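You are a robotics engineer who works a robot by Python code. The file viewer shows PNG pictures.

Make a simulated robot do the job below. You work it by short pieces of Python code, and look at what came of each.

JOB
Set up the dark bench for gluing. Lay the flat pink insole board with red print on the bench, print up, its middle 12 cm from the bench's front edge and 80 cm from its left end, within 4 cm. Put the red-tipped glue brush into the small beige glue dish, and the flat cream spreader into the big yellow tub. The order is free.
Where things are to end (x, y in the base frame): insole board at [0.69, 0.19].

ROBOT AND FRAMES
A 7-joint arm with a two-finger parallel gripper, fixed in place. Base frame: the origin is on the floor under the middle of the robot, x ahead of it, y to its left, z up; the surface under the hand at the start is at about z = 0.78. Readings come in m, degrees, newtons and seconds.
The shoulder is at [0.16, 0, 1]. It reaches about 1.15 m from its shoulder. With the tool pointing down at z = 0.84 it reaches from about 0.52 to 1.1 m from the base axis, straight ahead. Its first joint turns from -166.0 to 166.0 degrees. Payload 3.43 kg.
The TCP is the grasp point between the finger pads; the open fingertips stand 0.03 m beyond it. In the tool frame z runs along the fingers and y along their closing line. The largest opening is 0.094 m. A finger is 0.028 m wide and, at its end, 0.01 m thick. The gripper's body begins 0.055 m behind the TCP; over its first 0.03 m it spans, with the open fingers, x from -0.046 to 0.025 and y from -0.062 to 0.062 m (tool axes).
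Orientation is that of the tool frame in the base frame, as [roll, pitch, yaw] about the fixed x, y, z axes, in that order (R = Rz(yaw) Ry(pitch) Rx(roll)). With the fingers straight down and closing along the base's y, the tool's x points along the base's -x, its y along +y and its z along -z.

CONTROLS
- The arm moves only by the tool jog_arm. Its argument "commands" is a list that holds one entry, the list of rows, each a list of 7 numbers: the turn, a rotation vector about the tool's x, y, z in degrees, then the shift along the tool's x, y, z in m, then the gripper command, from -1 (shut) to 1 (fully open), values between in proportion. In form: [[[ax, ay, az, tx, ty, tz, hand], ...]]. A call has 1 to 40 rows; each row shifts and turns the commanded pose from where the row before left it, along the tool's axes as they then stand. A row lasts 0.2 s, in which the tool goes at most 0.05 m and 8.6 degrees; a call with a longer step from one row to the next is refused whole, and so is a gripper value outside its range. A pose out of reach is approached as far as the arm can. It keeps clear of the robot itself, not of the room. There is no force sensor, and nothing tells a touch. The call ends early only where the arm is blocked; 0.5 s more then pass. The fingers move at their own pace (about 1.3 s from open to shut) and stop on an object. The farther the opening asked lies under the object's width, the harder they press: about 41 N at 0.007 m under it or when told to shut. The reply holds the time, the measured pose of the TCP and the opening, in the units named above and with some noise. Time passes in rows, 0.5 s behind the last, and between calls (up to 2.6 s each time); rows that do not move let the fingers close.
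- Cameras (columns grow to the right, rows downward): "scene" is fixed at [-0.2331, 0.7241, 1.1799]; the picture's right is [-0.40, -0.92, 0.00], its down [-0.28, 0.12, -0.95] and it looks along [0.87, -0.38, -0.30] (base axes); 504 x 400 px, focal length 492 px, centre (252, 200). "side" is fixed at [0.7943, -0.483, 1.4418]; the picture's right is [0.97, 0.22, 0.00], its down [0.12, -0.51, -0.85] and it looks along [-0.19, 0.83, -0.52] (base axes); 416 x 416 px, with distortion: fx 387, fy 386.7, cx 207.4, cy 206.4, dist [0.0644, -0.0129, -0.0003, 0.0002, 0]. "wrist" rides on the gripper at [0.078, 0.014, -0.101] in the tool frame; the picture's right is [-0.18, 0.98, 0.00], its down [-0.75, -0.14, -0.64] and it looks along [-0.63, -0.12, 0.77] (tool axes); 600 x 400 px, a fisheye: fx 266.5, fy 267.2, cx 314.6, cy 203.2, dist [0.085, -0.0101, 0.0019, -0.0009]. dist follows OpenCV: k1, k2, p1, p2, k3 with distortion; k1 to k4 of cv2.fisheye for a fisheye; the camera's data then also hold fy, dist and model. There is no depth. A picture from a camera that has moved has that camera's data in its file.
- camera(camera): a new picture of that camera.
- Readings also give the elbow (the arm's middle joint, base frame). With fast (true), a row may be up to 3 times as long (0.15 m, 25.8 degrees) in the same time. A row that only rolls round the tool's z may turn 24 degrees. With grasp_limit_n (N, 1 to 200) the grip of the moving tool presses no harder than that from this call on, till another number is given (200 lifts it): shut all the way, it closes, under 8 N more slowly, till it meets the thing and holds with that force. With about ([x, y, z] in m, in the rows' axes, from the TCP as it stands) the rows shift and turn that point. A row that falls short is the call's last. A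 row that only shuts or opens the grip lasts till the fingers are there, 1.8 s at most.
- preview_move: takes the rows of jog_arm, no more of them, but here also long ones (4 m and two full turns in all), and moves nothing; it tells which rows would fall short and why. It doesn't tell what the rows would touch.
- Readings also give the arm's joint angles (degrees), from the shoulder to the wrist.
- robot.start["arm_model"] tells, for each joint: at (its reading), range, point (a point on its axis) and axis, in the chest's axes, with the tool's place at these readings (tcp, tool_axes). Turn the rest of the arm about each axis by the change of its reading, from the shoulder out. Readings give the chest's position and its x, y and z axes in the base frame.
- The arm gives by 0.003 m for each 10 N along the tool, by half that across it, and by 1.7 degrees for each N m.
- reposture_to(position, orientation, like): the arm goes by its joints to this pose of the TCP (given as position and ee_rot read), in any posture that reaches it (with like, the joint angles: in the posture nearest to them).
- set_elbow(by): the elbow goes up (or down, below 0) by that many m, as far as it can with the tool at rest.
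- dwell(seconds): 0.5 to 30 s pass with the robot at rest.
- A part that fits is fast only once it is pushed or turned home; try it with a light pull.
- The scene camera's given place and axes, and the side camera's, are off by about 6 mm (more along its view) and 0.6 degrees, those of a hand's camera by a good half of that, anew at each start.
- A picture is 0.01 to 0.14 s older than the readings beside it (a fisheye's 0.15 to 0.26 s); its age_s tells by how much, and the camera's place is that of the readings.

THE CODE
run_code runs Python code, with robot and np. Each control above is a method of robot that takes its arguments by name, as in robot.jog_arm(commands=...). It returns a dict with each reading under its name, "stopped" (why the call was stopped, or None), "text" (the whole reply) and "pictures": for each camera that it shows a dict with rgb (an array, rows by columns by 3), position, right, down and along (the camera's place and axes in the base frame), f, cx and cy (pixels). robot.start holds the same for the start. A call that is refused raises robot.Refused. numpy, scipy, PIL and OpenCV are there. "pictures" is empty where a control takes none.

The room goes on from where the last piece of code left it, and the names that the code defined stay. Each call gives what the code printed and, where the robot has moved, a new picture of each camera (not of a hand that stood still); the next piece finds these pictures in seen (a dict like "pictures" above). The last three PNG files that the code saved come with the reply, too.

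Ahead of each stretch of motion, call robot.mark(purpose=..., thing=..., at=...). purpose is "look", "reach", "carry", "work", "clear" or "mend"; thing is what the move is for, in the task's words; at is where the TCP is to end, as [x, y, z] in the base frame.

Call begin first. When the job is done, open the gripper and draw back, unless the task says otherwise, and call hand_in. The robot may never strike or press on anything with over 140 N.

Request:
begin()

```text
The code runs in /workdir/runs/start0.
t: 0.0
position: [0.2369, 0.562, 1.0669]
ee_rot: [-180.0, 0.0, -179.9]
grip_width: 0.094
joint angles: [-80.6, 14.9, 1.9, 107.0, -0.6, 58.2, 82.7]
elbow: [0.1855, 0.169, 1.4696]
chest position: [0.1608, 0.0004, 0.9981]
chest axes: [[1.0, 0.0004, -0.0003], [-0.0004, 1.0, -0.0001], [0.0003, 0.0001, 1.0]]
at 0 s; pictures: scene, wrist, side
```

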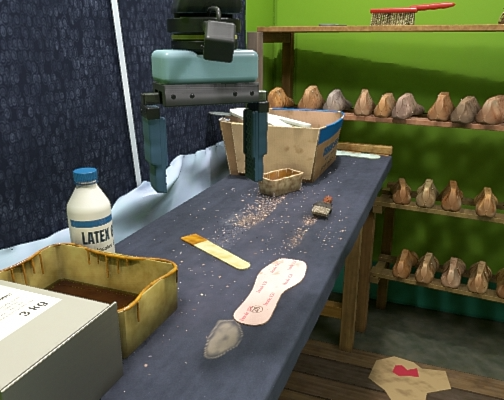

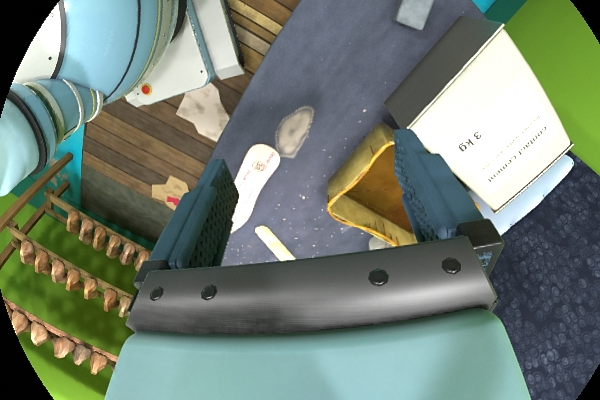

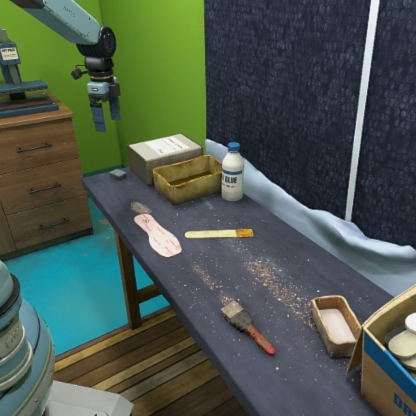

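```python
import numpy as np, cv2
from PIL import Image
s=robot.start
for k,v in s.items():
    if k!='pictures': print(k, v)
for n,p in s['pictures'].items():
    print(n,{k:v for k,v in p.items() if k!='rgb'})
    im=Image.fromarray(p['rgb']); im.resize((im.width*3,im.height*3),Image.LANCZOS).save(f'{n}0.png')
```

```text
stopped None
text t: 0.0
position: [0.2369, 0.562, 1.0669]
ee_rot: [-180.0, 0.0, -179.9]
grip_width: 0.094
joint angles: [-80.6, 14.9, 1.9, 107.0, -0.6, 58.2, 82.7]
elbow: [0.1855, 0.169, 1.4696]
chest position: [0.1608, 0.0004, 0.9981]
chest axes: [[1.0, 0.0004, -0.0003], [-0.0004, 1.0, -0.0001], [0.0003, 0.0001, 1.0]]
t 0.0
position [0.2369, 0.562, 1.0669]
ee_rot [-180.0, 0.0, -179.9]
grip_width 0.094
joint angles [-80.6, 14.9, 1.9, 107.0, -0.6, 58.2, 82.7]
elbow [0.1855, 0.169, 1.4696]
chest position [0.1608, 0.0004, 0.9981]
chest axes [[1.0, 0.0004, -0.0003], [-0.0004, 1.0, -0.0001], [0.0003, 0.0001, 1.0]]
arm_model {'at': [-80.57, 14.9, 1.92, 106.95, -0.58, 58.16, 82.71], 'range': [[-164.0, 164.0], [-84.0, 118.0], [-147.0, 147.0], [2.0, 147.0], [-164.0, 164.0], [-115.0, 115.0], [-172.0, 172.0]], 'point': [[-0.0003, -0.0001, -0.1585], [-0.0003, -0.0001, 0.0015], [0.0059, 0.0378, 0.146], [0.0259, 0.1674, 0.472], [0.0444, 0.3089, 0.4338], [0.0767, 0.562, 0.2753], [0.0767, 0.562, 0.2053]], 'axis': [[0.0003, 0.0001, -1.0], [-0.9865, 0.1638, -0.0003], [0.0418, 0.2536, 0.9664], [-0.9912, 0.1318, 0.0083], [0.1076, 0.8427, -0.5275], [-0.992, 0.1265, -0.0003], [0.0003, 0.0, -1.0]], 'slides': [False, False, False, False, False, False, False], 'tcp': [0.0767, 0.5621, 0.0703], 'tool_axes': [[-1.0, -0.0004, -0.0003], [-0.0004, 1.0, 0.0], [0.0003, 0.0, -1.0]]}
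scene {'position': array([-0.2331,  0.7241,  1.1799]), 'right': array([-0.4027, -0.9153,  0.    ]), 'down': array([-0.2787,  0.1226, -0.9525]), 'along': array([ 0.8719, -0.3836, -0.3045]), 'f': 492.0, 'cx': 252.0, 'cy': 200.0, 'age_s': 0.056}
wrist {'position': array([0.1607, 0.5772, 1.1682]), 'right': array([0.1825, 0.9833, 0.0012]), 'down': array([ 0.7532, -0.1406,  0.6426]), 'along': array([ 0.6319, -0.1164, -0.7663]), 'f': 266.5, 'cx': 314.6, 'cy': 203.2, 'fy': 267.2, 'dist': array([ 0.085 , -0.0101,  0.0019, -0.0009]), 'model': 'fisheye', 'age_s': 0.204}
side {'position': array([ 0.7943, -0.483 ,  1.4418]), 'right': array([0.9745, 0.2246, 0.    ]), 'down': array([ 0.1165, -0.5053, -0.855 ]), 'along': array([-0.192 ,  0.8332, -0.5186]), 'f': 387.0, 'cx': 207.4, 'cy': 206.4, 'fy': 386.7, 'dist': array([ 0.0644, -0.0129, -0.0003,  0.0002,  0.    ]), 'model': 'radial', 'age_s': 0.1}
at 0 s; pictures: scene0.png, wrist0.png, side0.png
```

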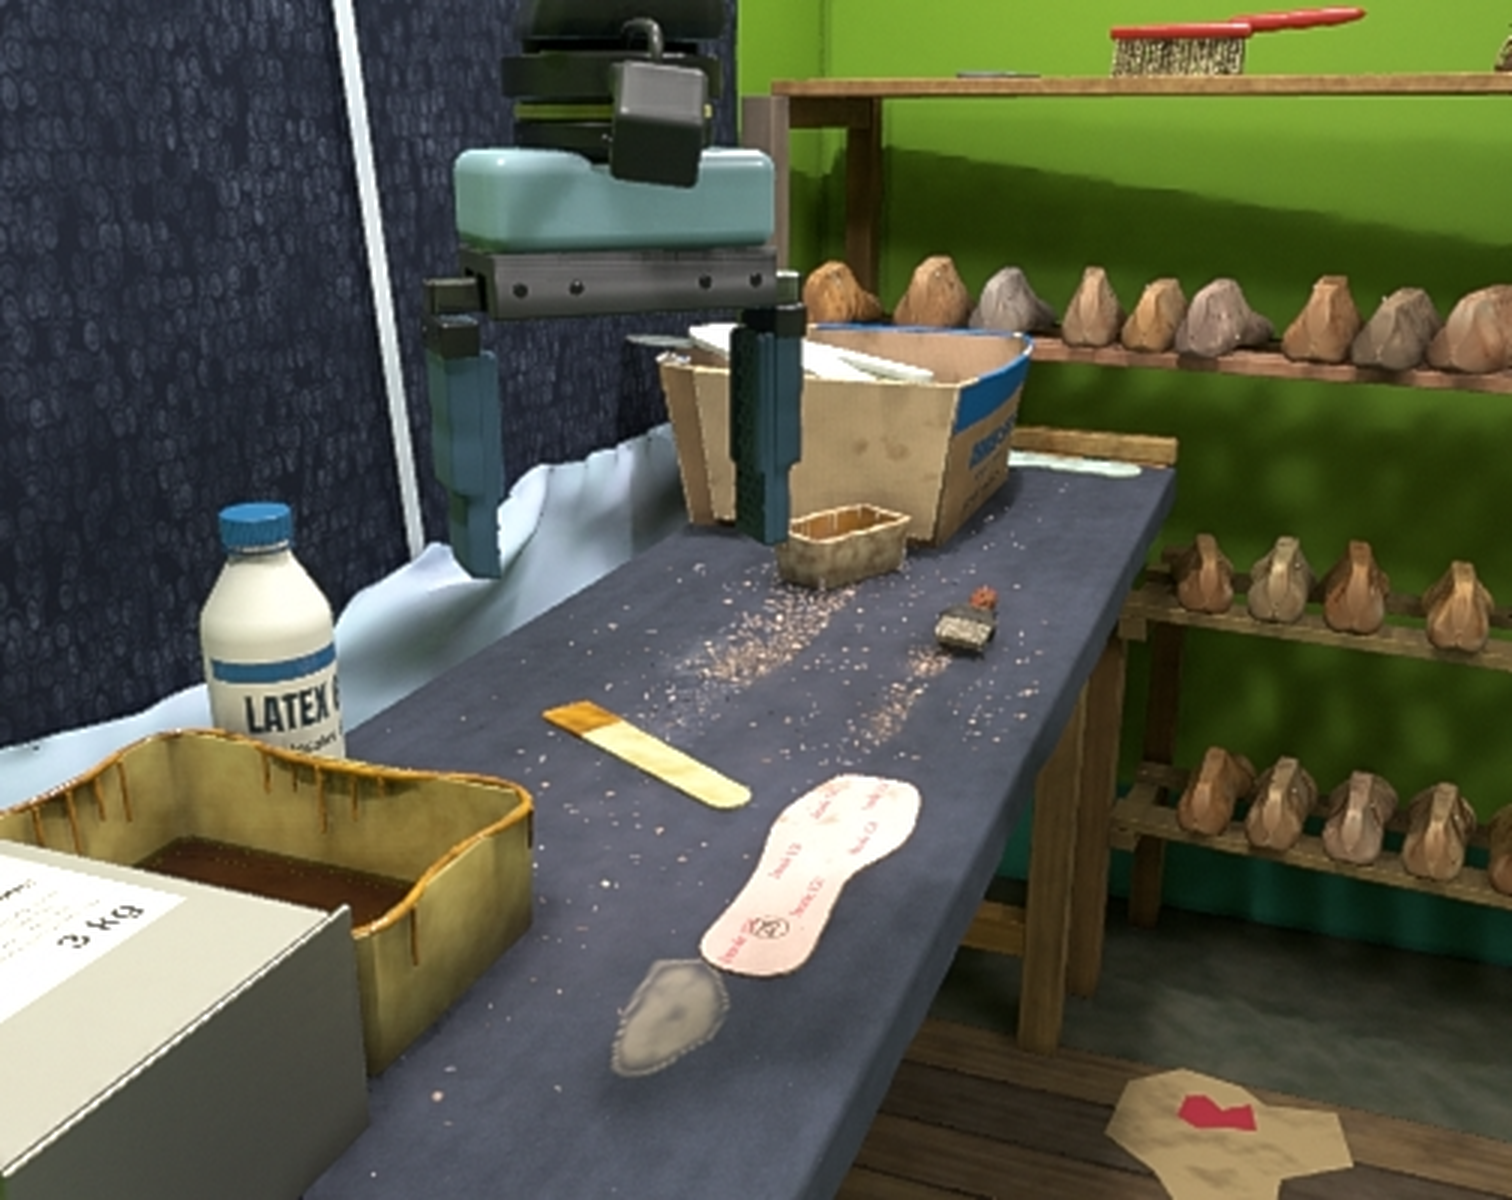

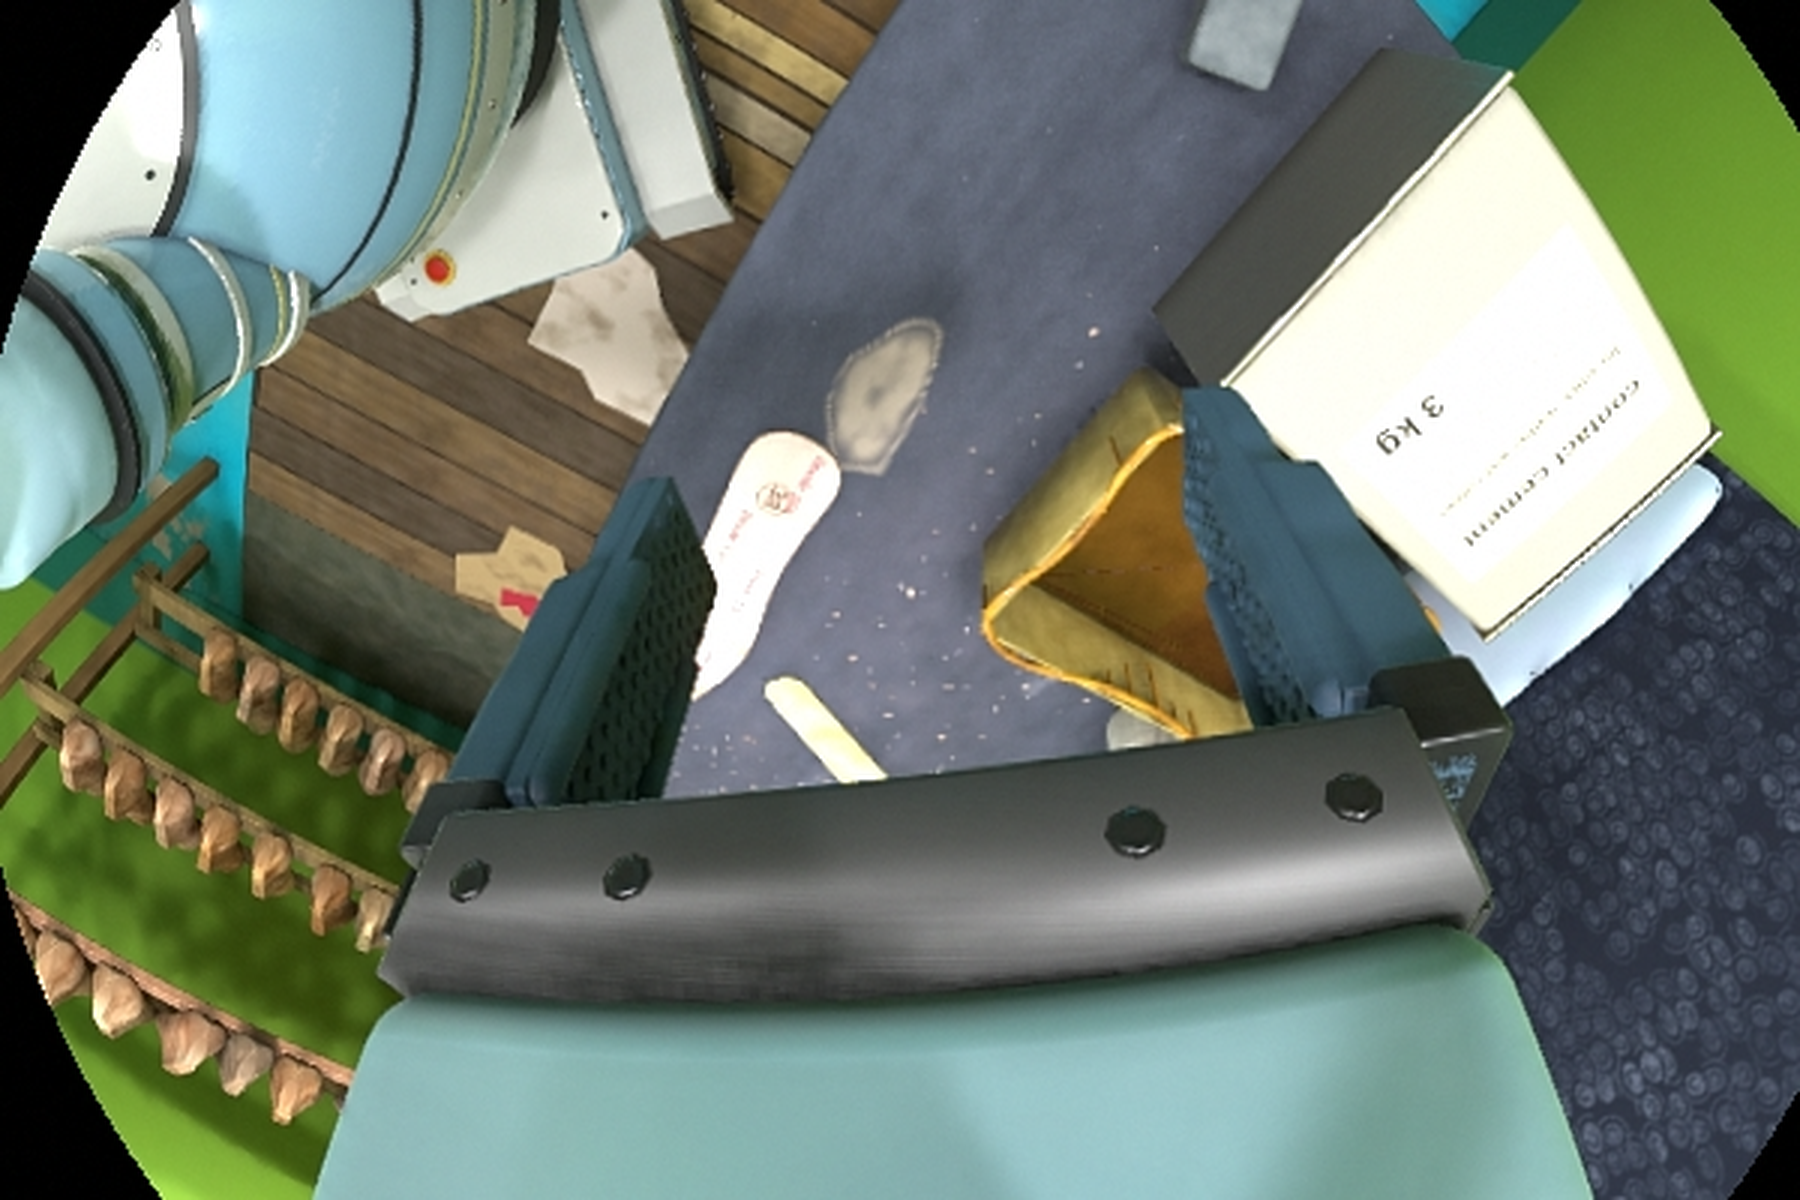

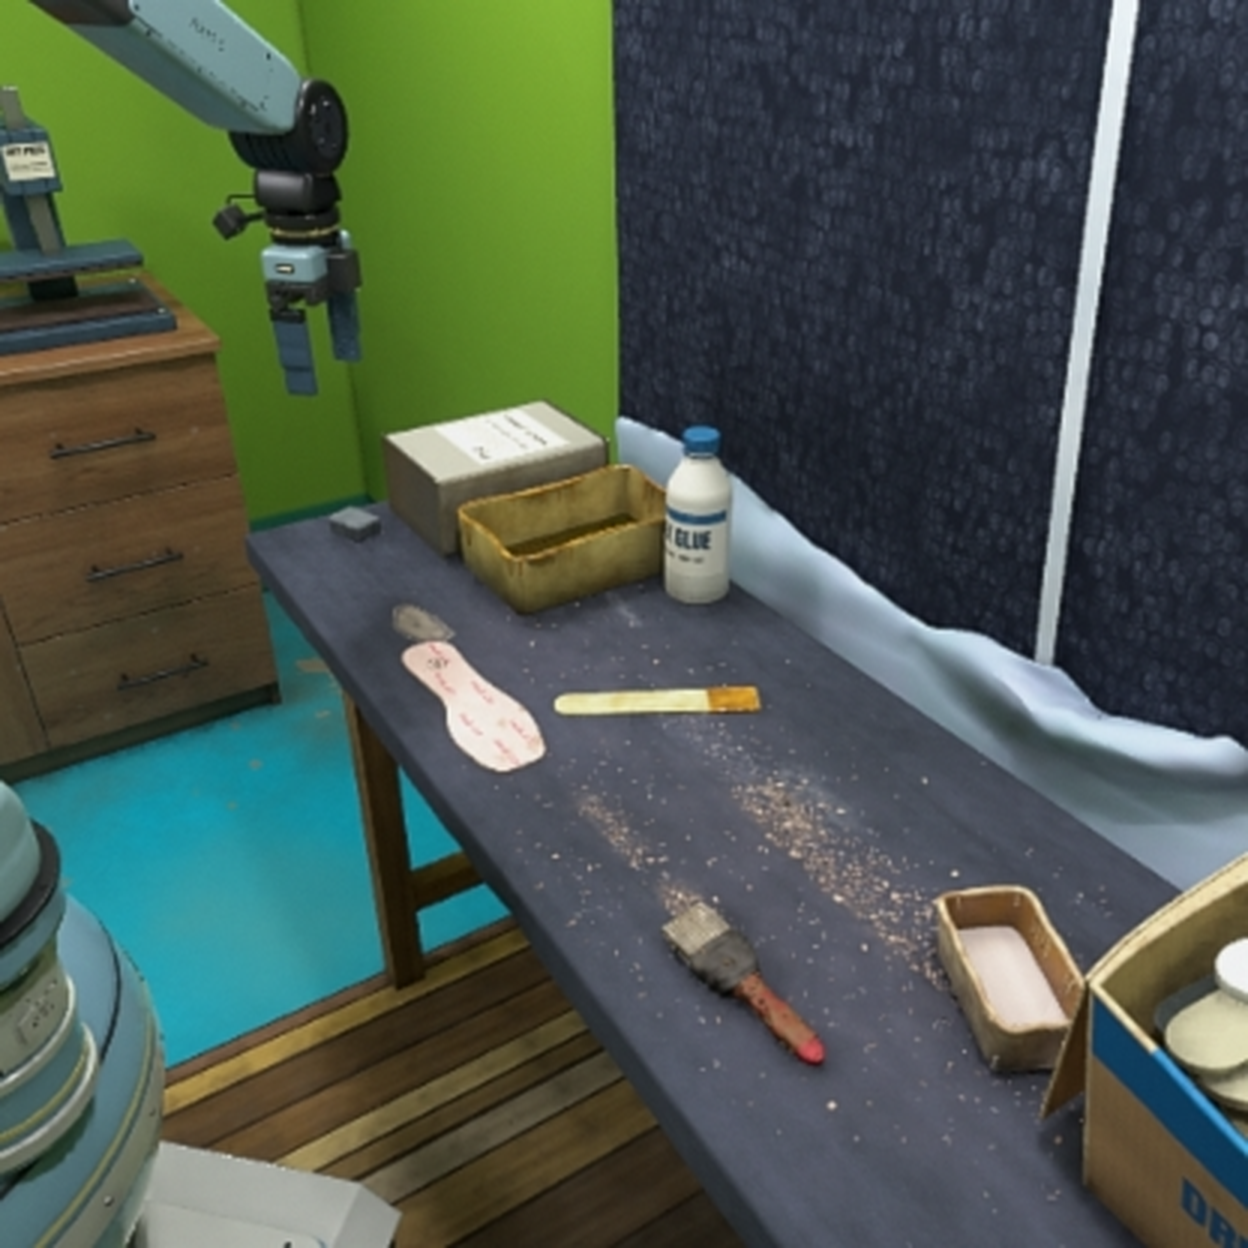

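```python
from scipy.spatial.transform import Rotation as Rot
from PIL import ImageDraw
def Rc(p): return np.array([p['right'],p['down'],p['along']],float)
def proj(p,P):
    P=np.atleast_2d(np.array(P,float)); X=(P-p['position'])@Rc(p).T
    fx=p['f']; fy=p.get('fy',fx); m=p.get('model')
    if m=='fisheye':
        r=np.hypot(X[:,0],X[:,1]); th=np.arctan2(r,X[:,2]); k=p['dist']
        td=th*(1+k[0]*th**2+k[1]*th**4+k[2]*th**6+k[3]*th**8)
        x=X[:,0]/np.maximum(r,1e-9)*td; y=X[:,1]/np.maximum(r,1e-9)*td
    else:
        x=X[:,0]/X[:,2]; y=X[:,1]/X[:,2]
        if m=='radial':
            k1,k2,p1,p2,k3=p['dist']; r2=x*x+y*y; c=1+k1*r2+k2*r2**2+k3*r2**3
            x,y=x*c+2*p1*x*y+p2*(r2+2*x*x), y*c+p1*(r2+2*y*y)+2*p2*x*y
        bad=X[:,2]<=0; x[bad]=-99; y[bad]=-99
    return np.c_[fx*x+p['cx'],fy*y+p['cy']]
def ray(p,uv):
    fx=p['f']; fy=p.get('fy',fx); m=p.get('model')
    x=(uv[0]-p['cx'])/fx; y=(uv[1]-p['cy'])/fy
    if m=='fisheye':
        td=np.hypot(x,y); k=p['dist']; th=td
        for _ in range(30): th=td/(1+k[0]*th**2+k[1]*th**4+k[2]*th**6+k[3]*th**8)
        d=np.array([x/td*np.sin(th),y/td*np.sin(th),np.cos(th)])
    elif m=='radial':
        K=np.array([[fx,0,p['cx']],[0,fy,p['cy']],[0,0,1]])
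        q=cv2.undistortPoints(np.array([[uv]],float),K,np.array(p['dist']))[0,0]
        d=np.array([q[0],q[1],1])
    else: d=np.array([x,y,1])
    d=Rc(p).T@d; return d/np.linalg.norm(d)
def onz(p,uv,z):
    d=ray(p,uv); return p['position']+d*(z-p['position'][2])/d[2]
def tri(obs):
    A=np.zeros((3,3)); b=np.zeros(3)
    for p,uv in obs:
        d=ray(p,uv); M=np.eye(3)-np.outer(d,d); A+=M; b+=M@p['position']
    X=np.linalg.solve(A,b)
    return X,[np.round(proj(p,X)[0]-uv,1) for p,uv in obs]
def ortho(p,z,x0,x1,y0,y1,res=0.001,grid=0.05,name=None):
    # picture: right = +x, up = +y
    xs=np.arange(x0,x1,res); ys=np.arange(y1,y0,-res)
    X,Y=np.meshgrid(xs,ys); uv=proj(p,np.c_[X.ravel(),Y.ravel(),np.full(X.size,z)]).astype(np.float32)
    im=cv2.remap(p['rgb'],uv[:,0].reshape(X.shape),uv[:,1].reshape(X.shape),cv2.INTER_CUBIC)
    im=Image.fromarray(im); d=ImageDraw.Draw(im,'RGBA')
    if grid:
        for g in np.arange(np.ceil(x0/grid)*grid,x1,grid):
            u=(g-x0)/res; d.line([(u,0),(u,im.height)],fill=(0,255,0,70)); d.text((u+2,2),f'{g:.2f}',fill=(255,255,0))
        for g in np.arange(np.ceil(y0/grid)*grid,y1,grid):
            v=(y1-g)/res; d.line([(0,v),(im.width,v)],fill=(0,255,0,70)); d.text((2,v+2),f'{g:.2f}',fill=(255,255,0))
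    if name: im.save(name)
    return im
def crop(p,u0,v0,u1,v1,k=8,name=None,pts=None,step=10):
    im=Image.fromarray(p['rgb'][v0:v1,u0:u1]).resize(((u1-u0)*k,(v1-v0)*k),Image.BICUBIC)
    d=ImageDraw.Draw(im,'RGBA')
    for u in range(-(-u0//step)*step,u1,step):
        x=(u-u0+.5)*k; d.line([(x,0),(x,8)],fill=(0,255,0)); d.text((x+2,8),str(u),fill=(255,255,0))
    for v in range(-(-v0//step)*step,v1,step):
        y=(v-v0+.5)*k; d.line([(0,y),(8,y)],fill=(0,255,0)); d.text((9,y),str(v),fill=(255,255,0))
    if pts is not None:
        for u,v in pts:
            x=(u-u0+.5)*k; y=(v-v0+.5)*k; d.ellipse([x-3,y-3,x+3,y+3],outline=(0,255,255))
    if name: im.save(name)
    return im
P0=s['pictures']
for n in P0: ortho(P0[n],0.78,0.0,1.2,-0.2,0.95,name=f'o_{n}.png')
```

```text
at 0 s; pictures: o_scene.png, o_wrist.png, o_side.png
```

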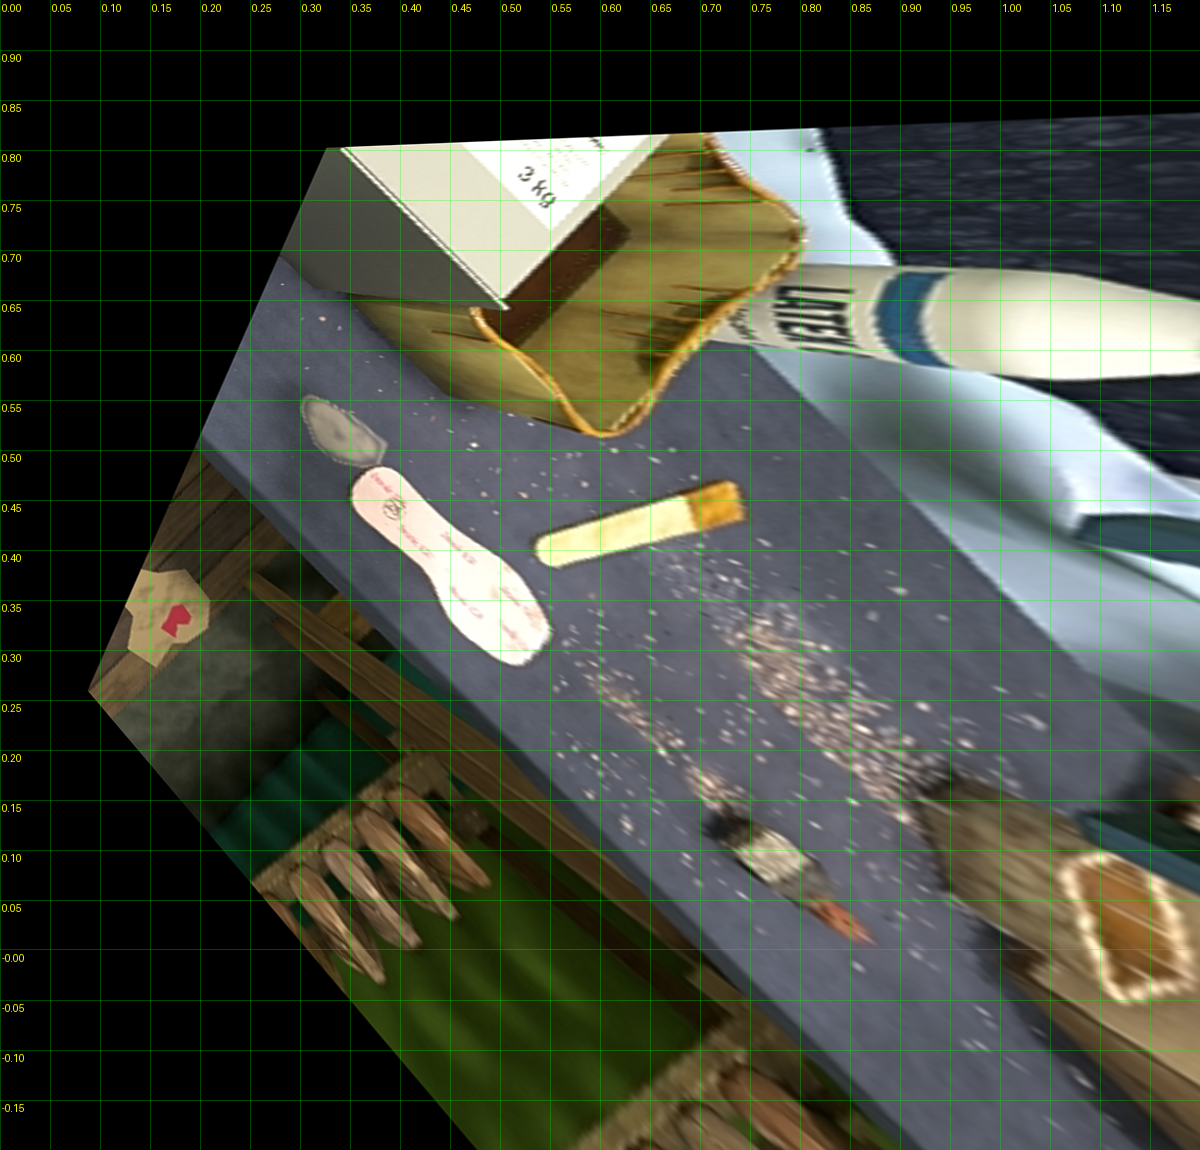

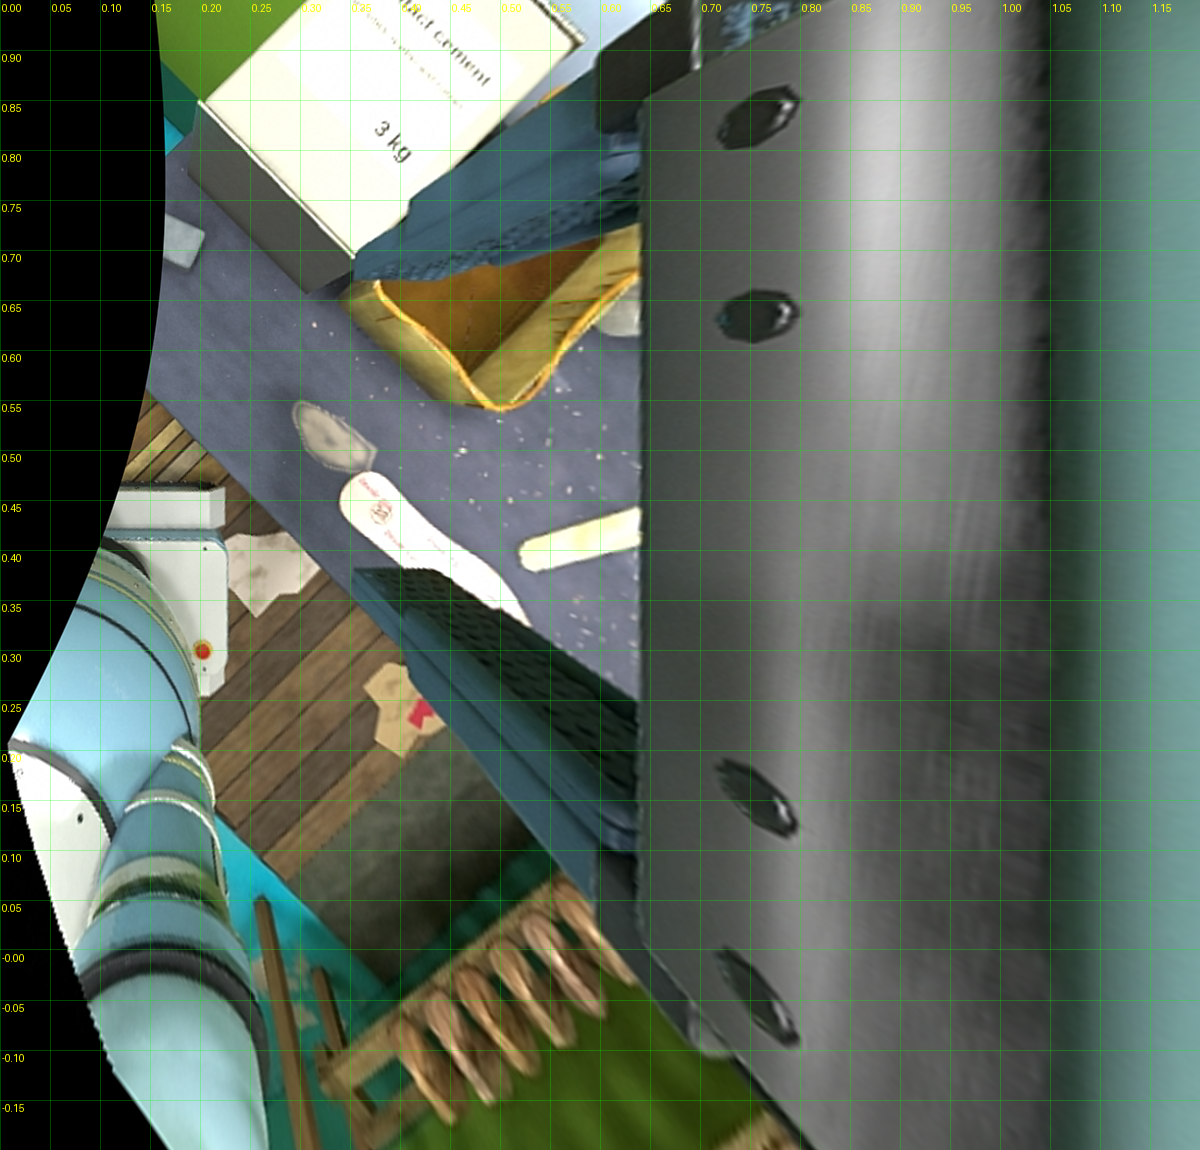

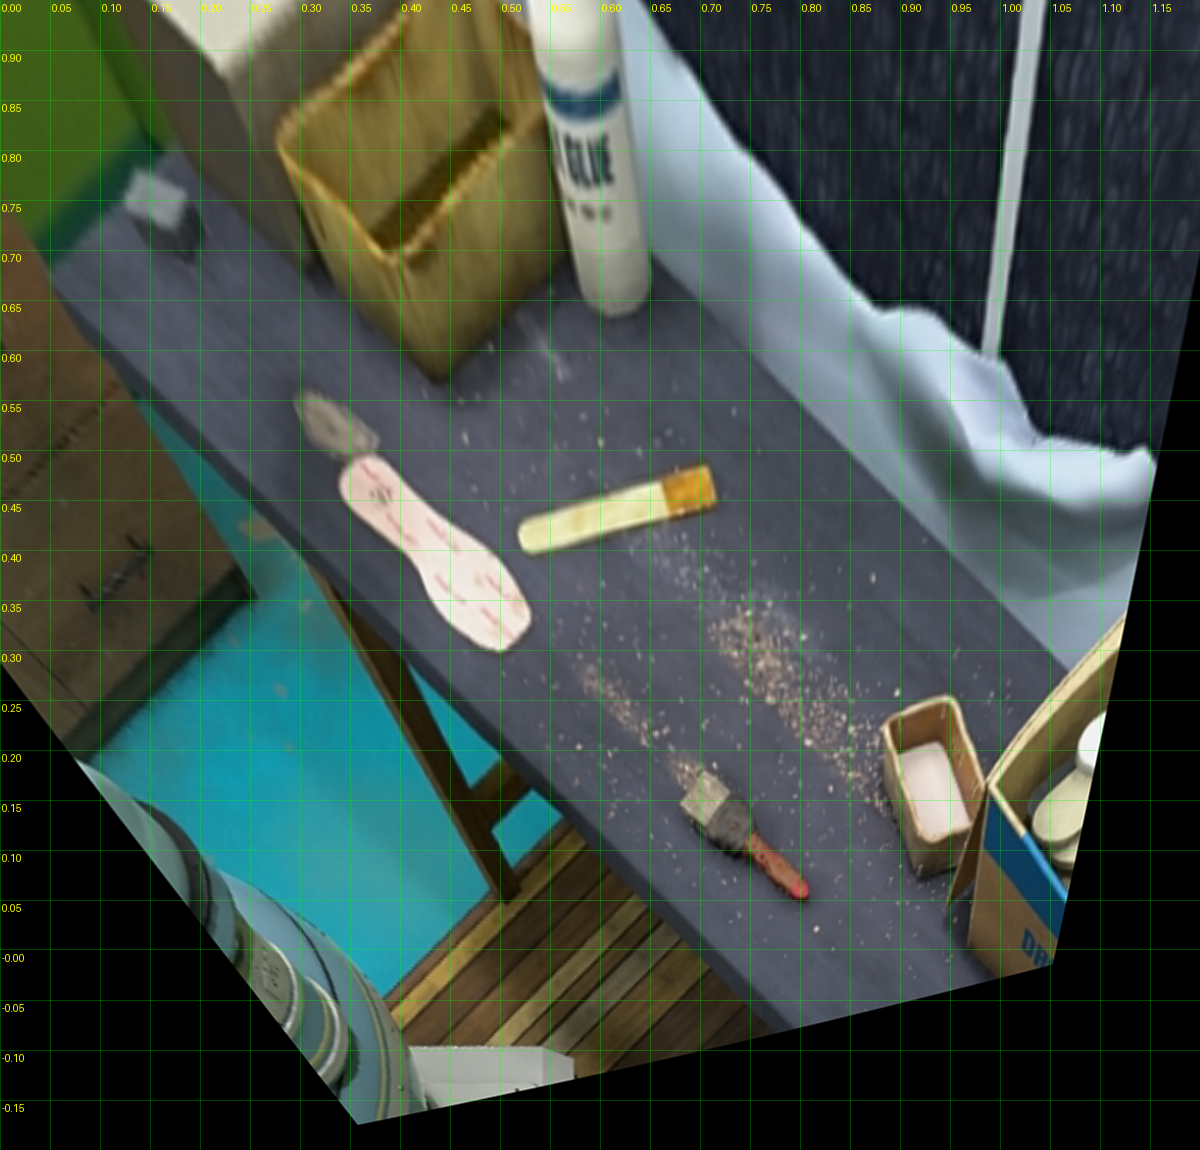

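```python
def avg(n,N=8):
    ps=[robot.camera(camera=n)['pictures'][n] for _ in range(N)]
    p=dict(ps[-1]); p['rgb']=np.clip(np.mean([q['rgb'].astype(float) for q in ps],0)+.5,0,255).astype(np.uint8)
    for k in ['position','right','down','along']: p[k]=np.mean([q[k] for q in ps],0)
    return p
A0={n:avg(n) for n in ['scene','side','wrist']}
print({n:(A0[n]['position'],A0[n]['along']) for n in A0})
crop(A0['scene'],160,215,330,370,8,'a.png'); crop(A0['side'],115,180,275,290,8,'b.png'); crop(A0['wrist'],210,90,370,270,7,'c.png')
```

```text
{'scene': (array([-0.2331,  0.7241,  1.1799]), array([ 0.8719, -0.3836, -0.3045])), 'side': (array([ 0.7943, -0.483 ,  1.4418]), array([-0.192 ,  0.8332, -0.5186])), 'wrist': (array([0.1607, 0.5772, 1.1682]), array([ 0.6319, -0.1164, -0.7663]))}
at 0 s; pictures: a.png, b.png, c.png
```

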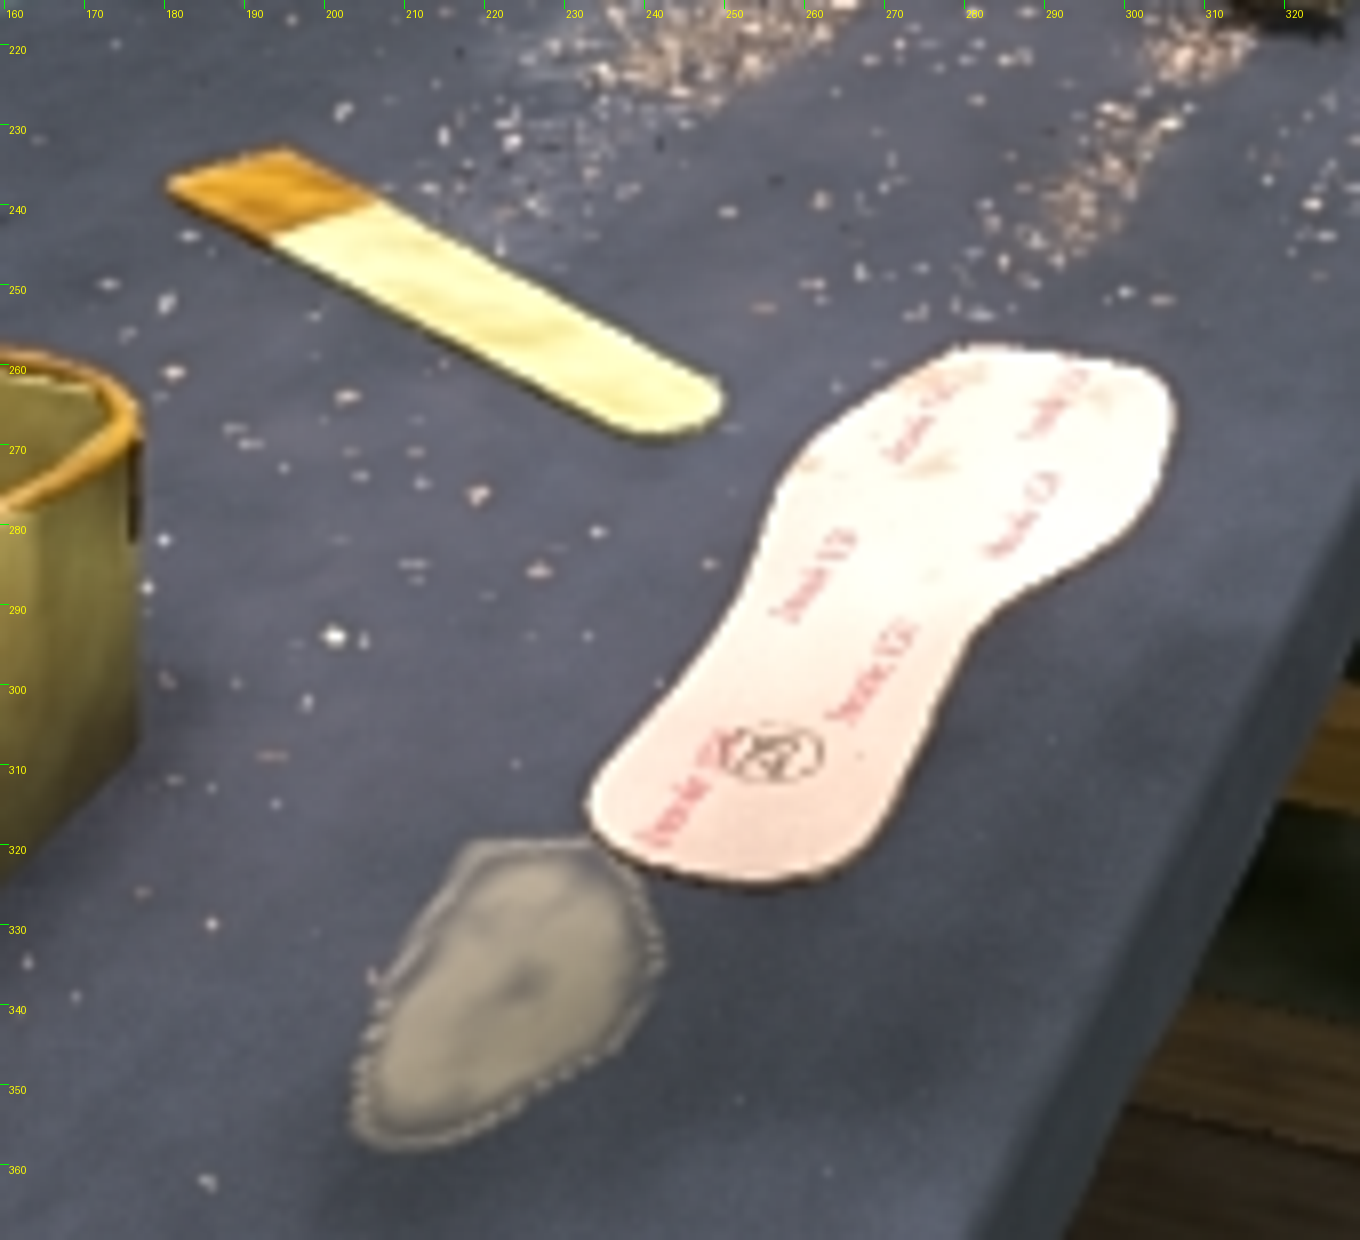

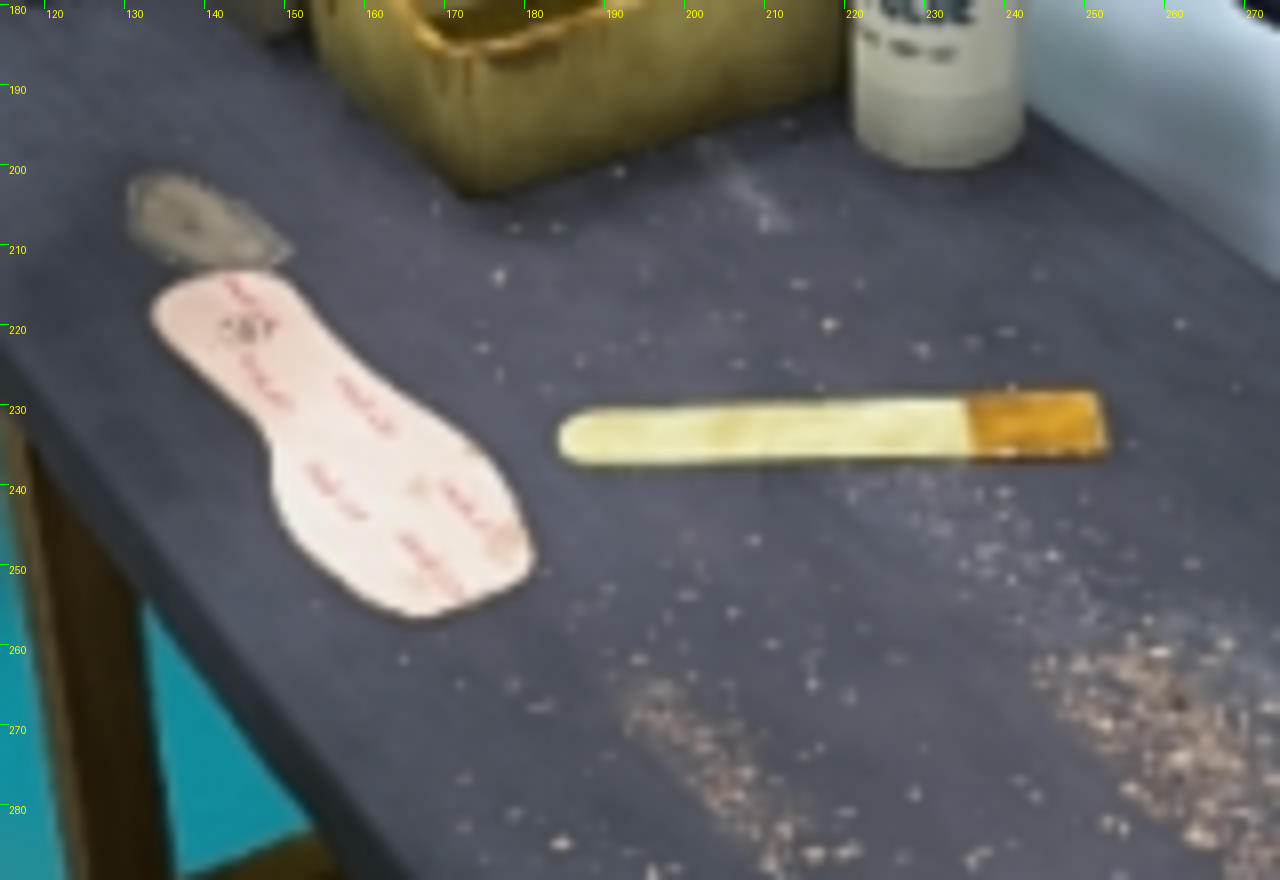

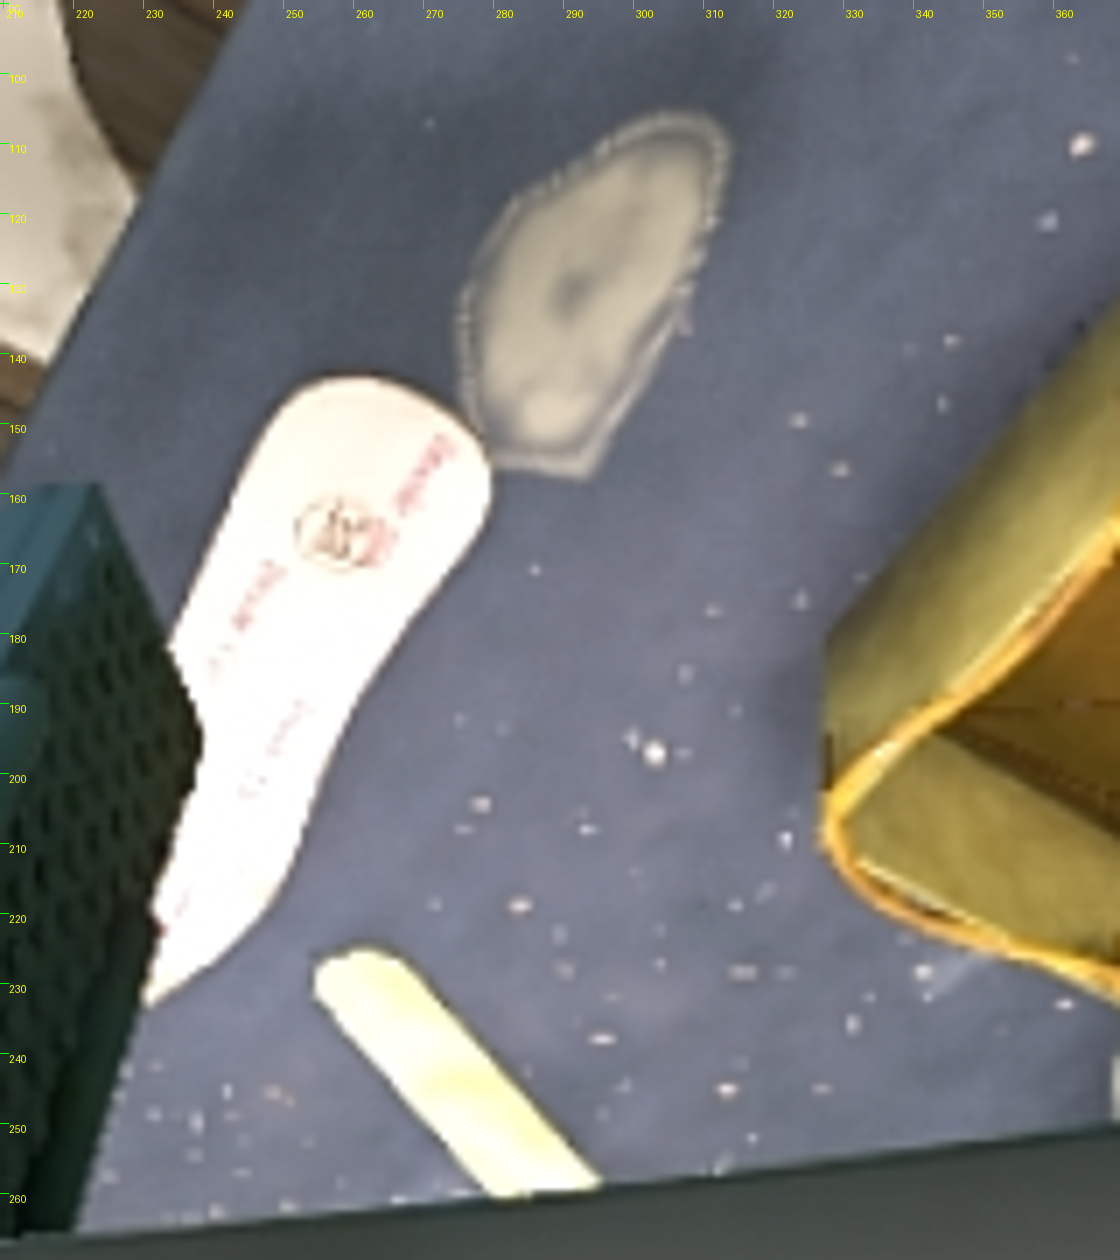

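```python
from scipy.optimize import least_squares
from scipy import ndimage as ndi
def specks(p,thr=14,sig=0.8):
    g=p['rgb'].astype(float).mean(2)
    bg=ndi.median_filter(g,9); d=ndi.gaussian_filter(g-bg,0.5)
    mx=(d==ndi.maximum_filter(d,5))&(d>thr)
    out=[]
    for v,u in zip(*np.nonzero(mx)):
        if u<4 or v<4 or u>g.shape[1]-5 or v>g.shape[0]-5: continue
        c=ndi.median_filter(p['rgb'][v-4:v+5,u-4:u+5].astype(float),(9,9,1))[4,4]
        if not(c[2]>c[0]+4 and 55<c.mean()<150): continue
        w=np.clip(d[v-2:v+3,u-2:u+3]-0.3*d[v,u],0,None); yy,xx=np.mgrid[-2:3,-2:3]
        out.append((u+(w*xx).sum()/w.sum(),v+(w*yy).sum()/w.sum(),d[v,u]))
    return np.array(out)
SP={n:specks(A0[n],thr=10) for n in A0}
print({n:len(SP[n]) for n in SP})
man=[dict(scene=(201.4,294.0),wrist=(303.1,196.9),side=(176.9,214.0)),
dict(scene=(224.8,337.6),wrist=(291.2,130.9),side=(138.3,207.6)),
dict(scene=(227,285.9),wrist=(278.2,204.4),side=(174.9,223)),
dict(scene=(181.2,261),wrist=(313.4,245.1),side=(218.1,220)),
dict(scene=(202.9,264),wrist=(295.5,237.9),side=(206.9,224.9)),
dict(scene=(219.4,276.1),wrist=(283.8,218.8)),
dict(scene=(179.9,282),wrist=(321.8,209.2)),
dict(scene=(186,330),wrist=(323.6,149.5)),
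dict(scene=(185.4,362.1),wrist=(359.2,121.1)),
dict(scene=(224,310),wrist=(285.9,170.8))]
for m in man:
    X,r=tri([(A0[n],np.array(m[n])) for n in m]); print(X.round(4),r)
crop(A0['scene'],130,40,290,205,8,'a.png'); crop(A0['side'],65,55,135,140,12,'b.png'); crop(A0['side'],205,280,385,370,8,'c.png')
```

```text
{'scene': 335, 'side': 340, 'wrist': 430}
[0.4647 0.5047 0.7833] [array([2.1, 0.6]), array([2.8, 1.9]), array([-0.8,  0.4])]
[0.331  0.5141 0.7839] [array([2.4, 0.3]), array([3.3, 2. ]), array([-0.9,  0.3])]
[0.4737 0.4548 0.7833] [array([2.6, 0.6]), array([3.1, 1.8]), array([-0.8,  0.3])]
[0.6002 0.4992 0.7842] [array([2.4, 0.8]), array([2.6, 1.6]), array([-0.5,  0.4])]
[0.5718 0.4656 0.7836] [array([2.4, 0.9]), array([2.7, 1.9]), array([-0.7,  0.4])]
[0.5006 0.4584 0.7917] [array([ 2.7, -0.1]), array([2.4, 0.2])]
[0.4771 0.5361 0.8065] [array([2.5, 0.3]), array([2.1, 0.5])]
[0.3697 0.5581 0.785 ] [array([3.1, 0.2]), array([2.6, 0.5])]
[0.3184 0.5985 0.7831] [array([-14.5,  -4. ]), array([-12.2,  -4.9])]
[0.3964 0.4891 0.7878] [array([ 3.1, -0.2]), array([2.8, 0.3])]
at 0 s; pictures: a.png, b.png, c.png
```

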